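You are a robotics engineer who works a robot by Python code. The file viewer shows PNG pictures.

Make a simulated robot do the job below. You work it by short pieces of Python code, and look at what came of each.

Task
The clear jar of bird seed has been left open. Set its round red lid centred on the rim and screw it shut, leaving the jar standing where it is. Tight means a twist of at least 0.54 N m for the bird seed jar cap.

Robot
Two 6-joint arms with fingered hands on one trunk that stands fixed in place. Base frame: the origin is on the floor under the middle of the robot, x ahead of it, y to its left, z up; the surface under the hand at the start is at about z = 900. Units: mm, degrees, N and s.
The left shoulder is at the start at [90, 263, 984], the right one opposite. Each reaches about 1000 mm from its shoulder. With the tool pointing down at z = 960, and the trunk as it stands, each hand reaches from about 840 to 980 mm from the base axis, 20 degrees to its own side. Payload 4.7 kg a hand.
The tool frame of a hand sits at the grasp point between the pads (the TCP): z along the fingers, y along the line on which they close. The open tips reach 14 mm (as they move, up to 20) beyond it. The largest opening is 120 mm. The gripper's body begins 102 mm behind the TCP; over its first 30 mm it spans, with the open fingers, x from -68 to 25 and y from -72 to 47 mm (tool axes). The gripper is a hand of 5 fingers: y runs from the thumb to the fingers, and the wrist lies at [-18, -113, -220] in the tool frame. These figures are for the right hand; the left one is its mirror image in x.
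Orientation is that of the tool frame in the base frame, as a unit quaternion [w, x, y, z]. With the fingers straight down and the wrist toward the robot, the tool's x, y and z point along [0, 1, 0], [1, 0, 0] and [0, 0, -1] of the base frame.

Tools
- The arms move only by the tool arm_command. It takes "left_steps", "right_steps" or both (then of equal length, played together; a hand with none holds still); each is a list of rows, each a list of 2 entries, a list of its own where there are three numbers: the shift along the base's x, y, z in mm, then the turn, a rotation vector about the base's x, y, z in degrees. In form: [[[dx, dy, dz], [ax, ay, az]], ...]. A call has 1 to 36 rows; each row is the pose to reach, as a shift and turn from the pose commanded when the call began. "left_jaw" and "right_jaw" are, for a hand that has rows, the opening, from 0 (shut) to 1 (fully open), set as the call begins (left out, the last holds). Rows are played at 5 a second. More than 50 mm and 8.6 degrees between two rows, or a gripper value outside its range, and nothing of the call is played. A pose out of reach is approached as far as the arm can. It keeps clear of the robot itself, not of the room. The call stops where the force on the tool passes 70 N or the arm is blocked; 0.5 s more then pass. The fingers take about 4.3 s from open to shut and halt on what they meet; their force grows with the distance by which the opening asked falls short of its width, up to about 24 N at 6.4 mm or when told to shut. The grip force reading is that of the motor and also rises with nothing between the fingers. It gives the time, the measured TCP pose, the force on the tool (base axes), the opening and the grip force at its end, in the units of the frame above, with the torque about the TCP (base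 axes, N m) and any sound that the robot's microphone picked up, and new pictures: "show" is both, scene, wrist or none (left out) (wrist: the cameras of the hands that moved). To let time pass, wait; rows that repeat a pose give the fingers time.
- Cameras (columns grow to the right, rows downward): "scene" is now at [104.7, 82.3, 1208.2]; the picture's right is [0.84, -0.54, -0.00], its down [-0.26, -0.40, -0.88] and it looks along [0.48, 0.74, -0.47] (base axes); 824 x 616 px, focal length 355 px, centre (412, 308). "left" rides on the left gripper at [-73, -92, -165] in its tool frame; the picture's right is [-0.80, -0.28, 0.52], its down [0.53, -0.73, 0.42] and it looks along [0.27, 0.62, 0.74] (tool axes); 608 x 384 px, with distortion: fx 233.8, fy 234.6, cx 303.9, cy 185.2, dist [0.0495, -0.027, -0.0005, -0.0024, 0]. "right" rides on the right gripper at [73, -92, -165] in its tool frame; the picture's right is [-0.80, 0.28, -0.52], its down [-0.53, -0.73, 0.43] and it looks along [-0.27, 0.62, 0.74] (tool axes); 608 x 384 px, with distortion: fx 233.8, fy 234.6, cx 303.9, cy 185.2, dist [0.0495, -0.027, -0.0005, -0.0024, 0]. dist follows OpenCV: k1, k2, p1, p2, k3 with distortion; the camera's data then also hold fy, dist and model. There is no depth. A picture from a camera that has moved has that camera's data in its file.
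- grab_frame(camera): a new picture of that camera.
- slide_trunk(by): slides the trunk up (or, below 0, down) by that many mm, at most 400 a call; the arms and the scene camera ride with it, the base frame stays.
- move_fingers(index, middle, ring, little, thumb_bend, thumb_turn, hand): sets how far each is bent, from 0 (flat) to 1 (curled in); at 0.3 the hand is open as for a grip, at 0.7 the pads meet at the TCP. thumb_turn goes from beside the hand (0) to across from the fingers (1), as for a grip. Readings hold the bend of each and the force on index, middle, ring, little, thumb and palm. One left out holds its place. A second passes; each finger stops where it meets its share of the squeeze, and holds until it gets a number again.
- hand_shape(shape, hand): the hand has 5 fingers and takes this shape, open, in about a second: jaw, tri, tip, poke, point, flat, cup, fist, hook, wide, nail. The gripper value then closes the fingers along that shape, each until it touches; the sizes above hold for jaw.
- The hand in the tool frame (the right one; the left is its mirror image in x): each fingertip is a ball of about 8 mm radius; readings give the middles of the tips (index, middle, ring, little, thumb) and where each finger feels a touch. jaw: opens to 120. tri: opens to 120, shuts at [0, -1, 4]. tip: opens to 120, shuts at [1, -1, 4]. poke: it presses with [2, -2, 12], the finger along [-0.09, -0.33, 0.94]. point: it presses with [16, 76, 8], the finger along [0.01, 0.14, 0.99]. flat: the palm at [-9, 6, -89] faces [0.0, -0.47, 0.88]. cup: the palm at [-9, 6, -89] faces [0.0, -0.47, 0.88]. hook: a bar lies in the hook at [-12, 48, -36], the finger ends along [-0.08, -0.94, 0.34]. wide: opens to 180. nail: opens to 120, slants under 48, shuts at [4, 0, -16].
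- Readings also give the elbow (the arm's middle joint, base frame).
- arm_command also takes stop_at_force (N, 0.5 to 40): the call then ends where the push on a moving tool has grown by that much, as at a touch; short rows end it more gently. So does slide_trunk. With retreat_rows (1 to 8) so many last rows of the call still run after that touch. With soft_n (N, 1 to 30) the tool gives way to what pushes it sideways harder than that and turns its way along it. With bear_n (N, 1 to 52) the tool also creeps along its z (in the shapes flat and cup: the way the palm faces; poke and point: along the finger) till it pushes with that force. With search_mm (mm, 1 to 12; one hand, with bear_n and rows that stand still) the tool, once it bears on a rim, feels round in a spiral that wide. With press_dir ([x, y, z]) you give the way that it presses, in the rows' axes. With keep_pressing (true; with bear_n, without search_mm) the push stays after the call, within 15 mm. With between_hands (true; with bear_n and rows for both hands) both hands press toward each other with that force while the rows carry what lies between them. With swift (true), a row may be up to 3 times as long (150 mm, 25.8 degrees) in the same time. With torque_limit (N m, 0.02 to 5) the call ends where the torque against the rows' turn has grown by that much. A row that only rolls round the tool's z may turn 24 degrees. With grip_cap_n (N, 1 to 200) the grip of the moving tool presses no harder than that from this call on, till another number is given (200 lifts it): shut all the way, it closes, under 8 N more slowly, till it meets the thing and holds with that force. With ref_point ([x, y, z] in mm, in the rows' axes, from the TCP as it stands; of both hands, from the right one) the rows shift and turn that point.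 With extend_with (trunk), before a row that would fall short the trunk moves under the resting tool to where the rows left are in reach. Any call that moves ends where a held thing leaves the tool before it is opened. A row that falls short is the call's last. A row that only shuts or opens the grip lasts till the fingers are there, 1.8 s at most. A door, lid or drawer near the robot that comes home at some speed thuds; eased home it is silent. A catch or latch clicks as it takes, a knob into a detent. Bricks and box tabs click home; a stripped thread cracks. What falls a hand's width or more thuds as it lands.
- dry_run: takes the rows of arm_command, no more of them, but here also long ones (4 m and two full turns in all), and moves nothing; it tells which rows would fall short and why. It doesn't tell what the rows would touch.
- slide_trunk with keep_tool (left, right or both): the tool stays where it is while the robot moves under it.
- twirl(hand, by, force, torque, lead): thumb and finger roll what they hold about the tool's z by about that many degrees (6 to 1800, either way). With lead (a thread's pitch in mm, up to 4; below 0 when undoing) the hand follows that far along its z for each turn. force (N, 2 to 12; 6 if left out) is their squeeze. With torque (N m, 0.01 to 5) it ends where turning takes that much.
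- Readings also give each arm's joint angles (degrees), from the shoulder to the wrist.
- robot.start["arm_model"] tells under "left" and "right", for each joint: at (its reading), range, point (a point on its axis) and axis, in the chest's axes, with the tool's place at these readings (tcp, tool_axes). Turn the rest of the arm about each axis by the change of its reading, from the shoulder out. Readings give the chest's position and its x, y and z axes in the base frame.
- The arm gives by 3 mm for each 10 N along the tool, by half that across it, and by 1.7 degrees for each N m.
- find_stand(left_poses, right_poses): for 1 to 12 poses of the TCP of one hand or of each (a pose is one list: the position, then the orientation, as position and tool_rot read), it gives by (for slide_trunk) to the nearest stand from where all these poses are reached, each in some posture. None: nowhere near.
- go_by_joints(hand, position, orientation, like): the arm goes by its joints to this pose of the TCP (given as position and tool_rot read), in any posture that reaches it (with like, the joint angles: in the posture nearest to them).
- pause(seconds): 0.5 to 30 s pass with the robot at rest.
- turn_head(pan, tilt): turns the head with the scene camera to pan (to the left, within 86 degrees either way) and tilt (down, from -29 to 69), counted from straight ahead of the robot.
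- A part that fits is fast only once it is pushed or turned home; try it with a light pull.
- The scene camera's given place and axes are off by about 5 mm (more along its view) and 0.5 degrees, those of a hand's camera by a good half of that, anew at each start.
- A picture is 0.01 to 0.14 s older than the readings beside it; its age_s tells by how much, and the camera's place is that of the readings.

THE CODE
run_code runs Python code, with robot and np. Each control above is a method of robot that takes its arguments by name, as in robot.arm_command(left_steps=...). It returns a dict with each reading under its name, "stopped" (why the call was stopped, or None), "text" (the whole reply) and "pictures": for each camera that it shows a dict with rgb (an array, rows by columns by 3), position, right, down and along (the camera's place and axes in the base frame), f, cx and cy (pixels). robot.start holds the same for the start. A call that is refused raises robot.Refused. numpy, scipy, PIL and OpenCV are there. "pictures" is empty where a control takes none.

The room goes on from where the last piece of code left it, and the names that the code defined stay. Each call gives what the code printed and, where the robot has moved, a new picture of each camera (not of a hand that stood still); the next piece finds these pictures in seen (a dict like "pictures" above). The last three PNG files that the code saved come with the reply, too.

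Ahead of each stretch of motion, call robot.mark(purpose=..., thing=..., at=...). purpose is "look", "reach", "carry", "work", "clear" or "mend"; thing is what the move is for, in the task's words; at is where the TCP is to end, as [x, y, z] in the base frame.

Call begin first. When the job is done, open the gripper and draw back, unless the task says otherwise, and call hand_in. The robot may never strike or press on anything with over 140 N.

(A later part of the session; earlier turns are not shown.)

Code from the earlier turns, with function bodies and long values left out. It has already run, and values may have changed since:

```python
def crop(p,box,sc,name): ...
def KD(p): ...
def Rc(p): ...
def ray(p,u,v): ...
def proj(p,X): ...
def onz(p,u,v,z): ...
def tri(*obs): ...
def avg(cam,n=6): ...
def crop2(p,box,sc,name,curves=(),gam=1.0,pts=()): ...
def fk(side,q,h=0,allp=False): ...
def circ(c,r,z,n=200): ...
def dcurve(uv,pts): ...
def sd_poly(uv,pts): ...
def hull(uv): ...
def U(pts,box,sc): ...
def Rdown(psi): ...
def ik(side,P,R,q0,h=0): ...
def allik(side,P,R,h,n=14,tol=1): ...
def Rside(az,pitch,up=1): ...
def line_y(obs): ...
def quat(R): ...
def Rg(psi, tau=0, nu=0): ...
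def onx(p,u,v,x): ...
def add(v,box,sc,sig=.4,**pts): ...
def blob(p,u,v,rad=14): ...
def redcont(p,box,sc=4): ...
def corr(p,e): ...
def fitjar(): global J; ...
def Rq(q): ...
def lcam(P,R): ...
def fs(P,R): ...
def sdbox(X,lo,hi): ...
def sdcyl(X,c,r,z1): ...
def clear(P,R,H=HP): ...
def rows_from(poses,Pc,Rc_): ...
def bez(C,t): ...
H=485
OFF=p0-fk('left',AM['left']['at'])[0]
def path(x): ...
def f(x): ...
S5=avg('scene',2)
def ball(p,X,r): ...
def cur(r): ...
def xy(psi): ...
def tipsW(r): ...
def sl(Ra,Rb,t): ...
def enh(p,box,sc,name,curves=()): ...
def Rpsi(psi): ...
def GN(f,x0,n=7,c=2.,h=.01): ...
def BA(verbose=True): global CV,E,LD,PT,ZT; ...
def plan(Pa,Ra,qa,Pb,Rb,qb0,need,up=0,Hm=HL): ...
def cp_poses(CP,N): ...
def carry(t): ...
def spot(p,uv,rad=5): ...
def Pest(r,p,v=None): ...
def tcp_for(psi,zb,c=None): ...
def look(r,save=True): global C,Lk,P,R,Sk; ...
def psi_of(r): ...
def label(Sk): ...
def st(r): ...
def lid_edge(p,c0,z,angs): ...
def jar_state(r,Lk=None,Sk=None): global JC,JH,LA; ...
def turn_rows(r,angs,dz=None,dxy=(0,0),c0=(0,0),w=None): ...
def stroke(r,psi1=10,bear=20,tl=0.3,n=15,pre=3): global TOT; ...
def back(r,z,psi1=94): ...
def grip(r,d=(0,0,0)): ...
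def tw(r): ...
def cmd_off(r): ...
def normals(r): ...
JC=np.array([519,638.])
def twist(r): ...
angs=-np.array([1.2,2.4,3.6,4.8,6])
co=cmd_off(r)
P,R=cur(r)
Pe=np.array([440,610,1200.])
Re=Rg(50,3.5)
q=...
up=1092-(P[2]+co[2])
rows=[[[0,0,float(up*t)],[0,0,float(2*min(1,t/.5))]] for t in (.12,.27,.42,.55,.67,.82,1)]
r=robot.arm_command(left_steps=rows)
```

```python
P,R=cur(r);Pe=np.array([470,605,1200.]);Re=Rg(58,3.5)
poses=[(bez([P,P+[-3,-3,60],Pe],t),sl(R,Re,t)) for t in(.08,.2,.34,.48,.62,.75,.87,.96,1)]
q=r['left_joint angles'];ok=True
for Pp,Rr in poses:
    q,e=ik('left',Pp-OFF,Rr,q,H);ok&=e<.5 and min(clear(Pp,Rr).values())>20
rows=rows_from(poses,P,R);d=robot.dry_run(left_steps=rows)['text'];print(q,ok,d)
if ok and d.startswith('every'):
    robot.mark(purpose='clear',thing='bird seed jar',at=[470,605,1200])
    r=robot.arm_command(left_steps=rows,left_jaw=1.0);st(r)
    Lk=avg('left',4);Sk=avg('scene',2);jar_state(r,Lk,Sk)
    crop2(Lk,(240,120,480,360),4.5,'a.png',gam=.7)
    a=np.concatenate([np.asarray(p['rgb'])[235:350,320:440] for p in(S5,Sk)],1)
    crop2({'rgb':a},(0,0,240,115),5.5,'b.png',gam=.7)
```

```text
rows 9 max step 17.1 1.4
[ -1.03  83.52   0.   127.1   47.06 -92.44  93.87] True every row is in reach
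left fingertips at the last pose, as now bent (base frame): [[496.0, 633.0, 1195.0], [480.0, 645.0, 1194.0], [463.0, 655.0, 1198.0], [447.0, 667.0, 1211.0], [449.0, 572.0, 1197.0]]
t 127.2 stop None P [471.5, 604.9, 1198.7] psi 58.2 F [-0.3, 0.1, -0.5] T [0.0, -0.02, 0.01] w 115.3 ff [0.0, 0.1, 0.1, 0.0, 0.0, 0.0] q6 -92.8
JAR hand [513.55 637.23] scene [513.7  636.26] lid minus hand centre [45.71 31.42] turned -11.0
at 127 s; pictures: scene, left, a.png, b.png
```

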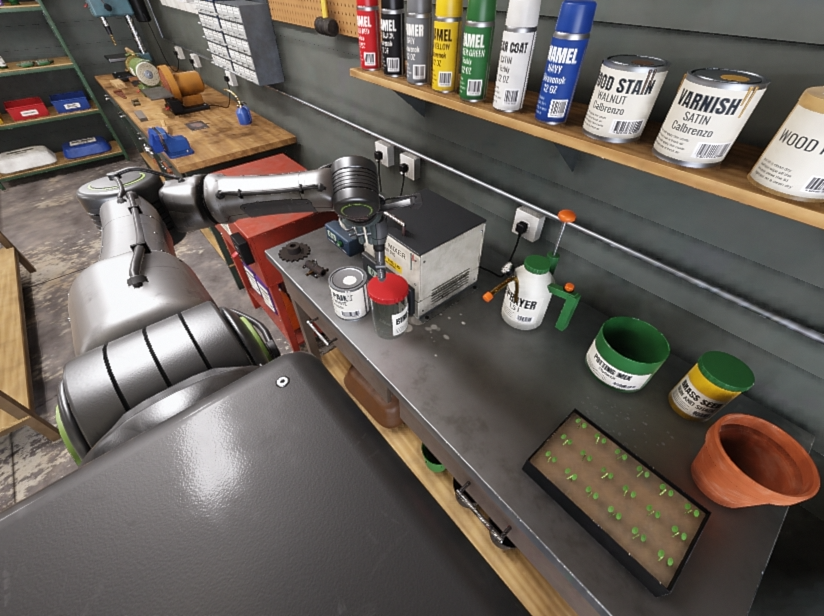

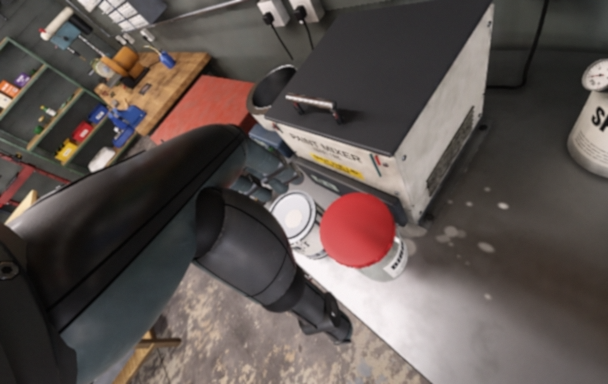

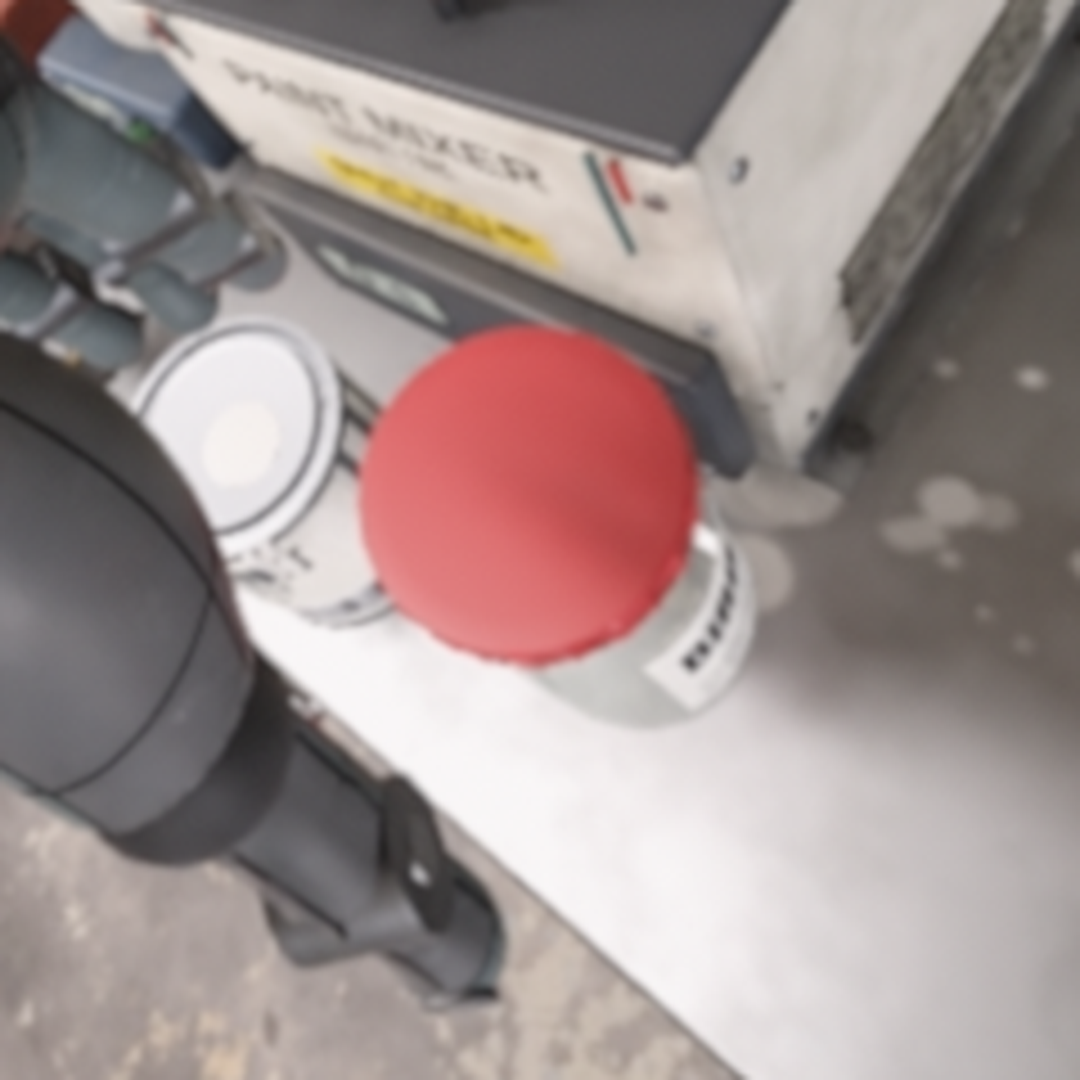

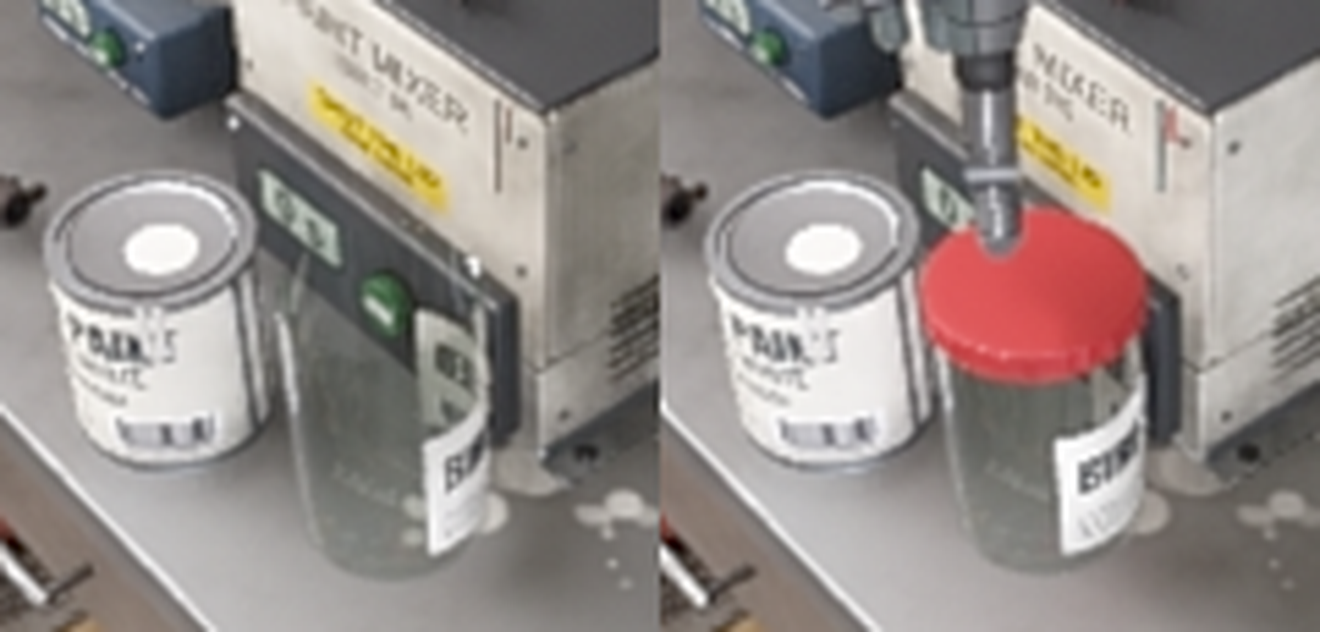

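Request:
hand_in()

```text
Handed in.
```

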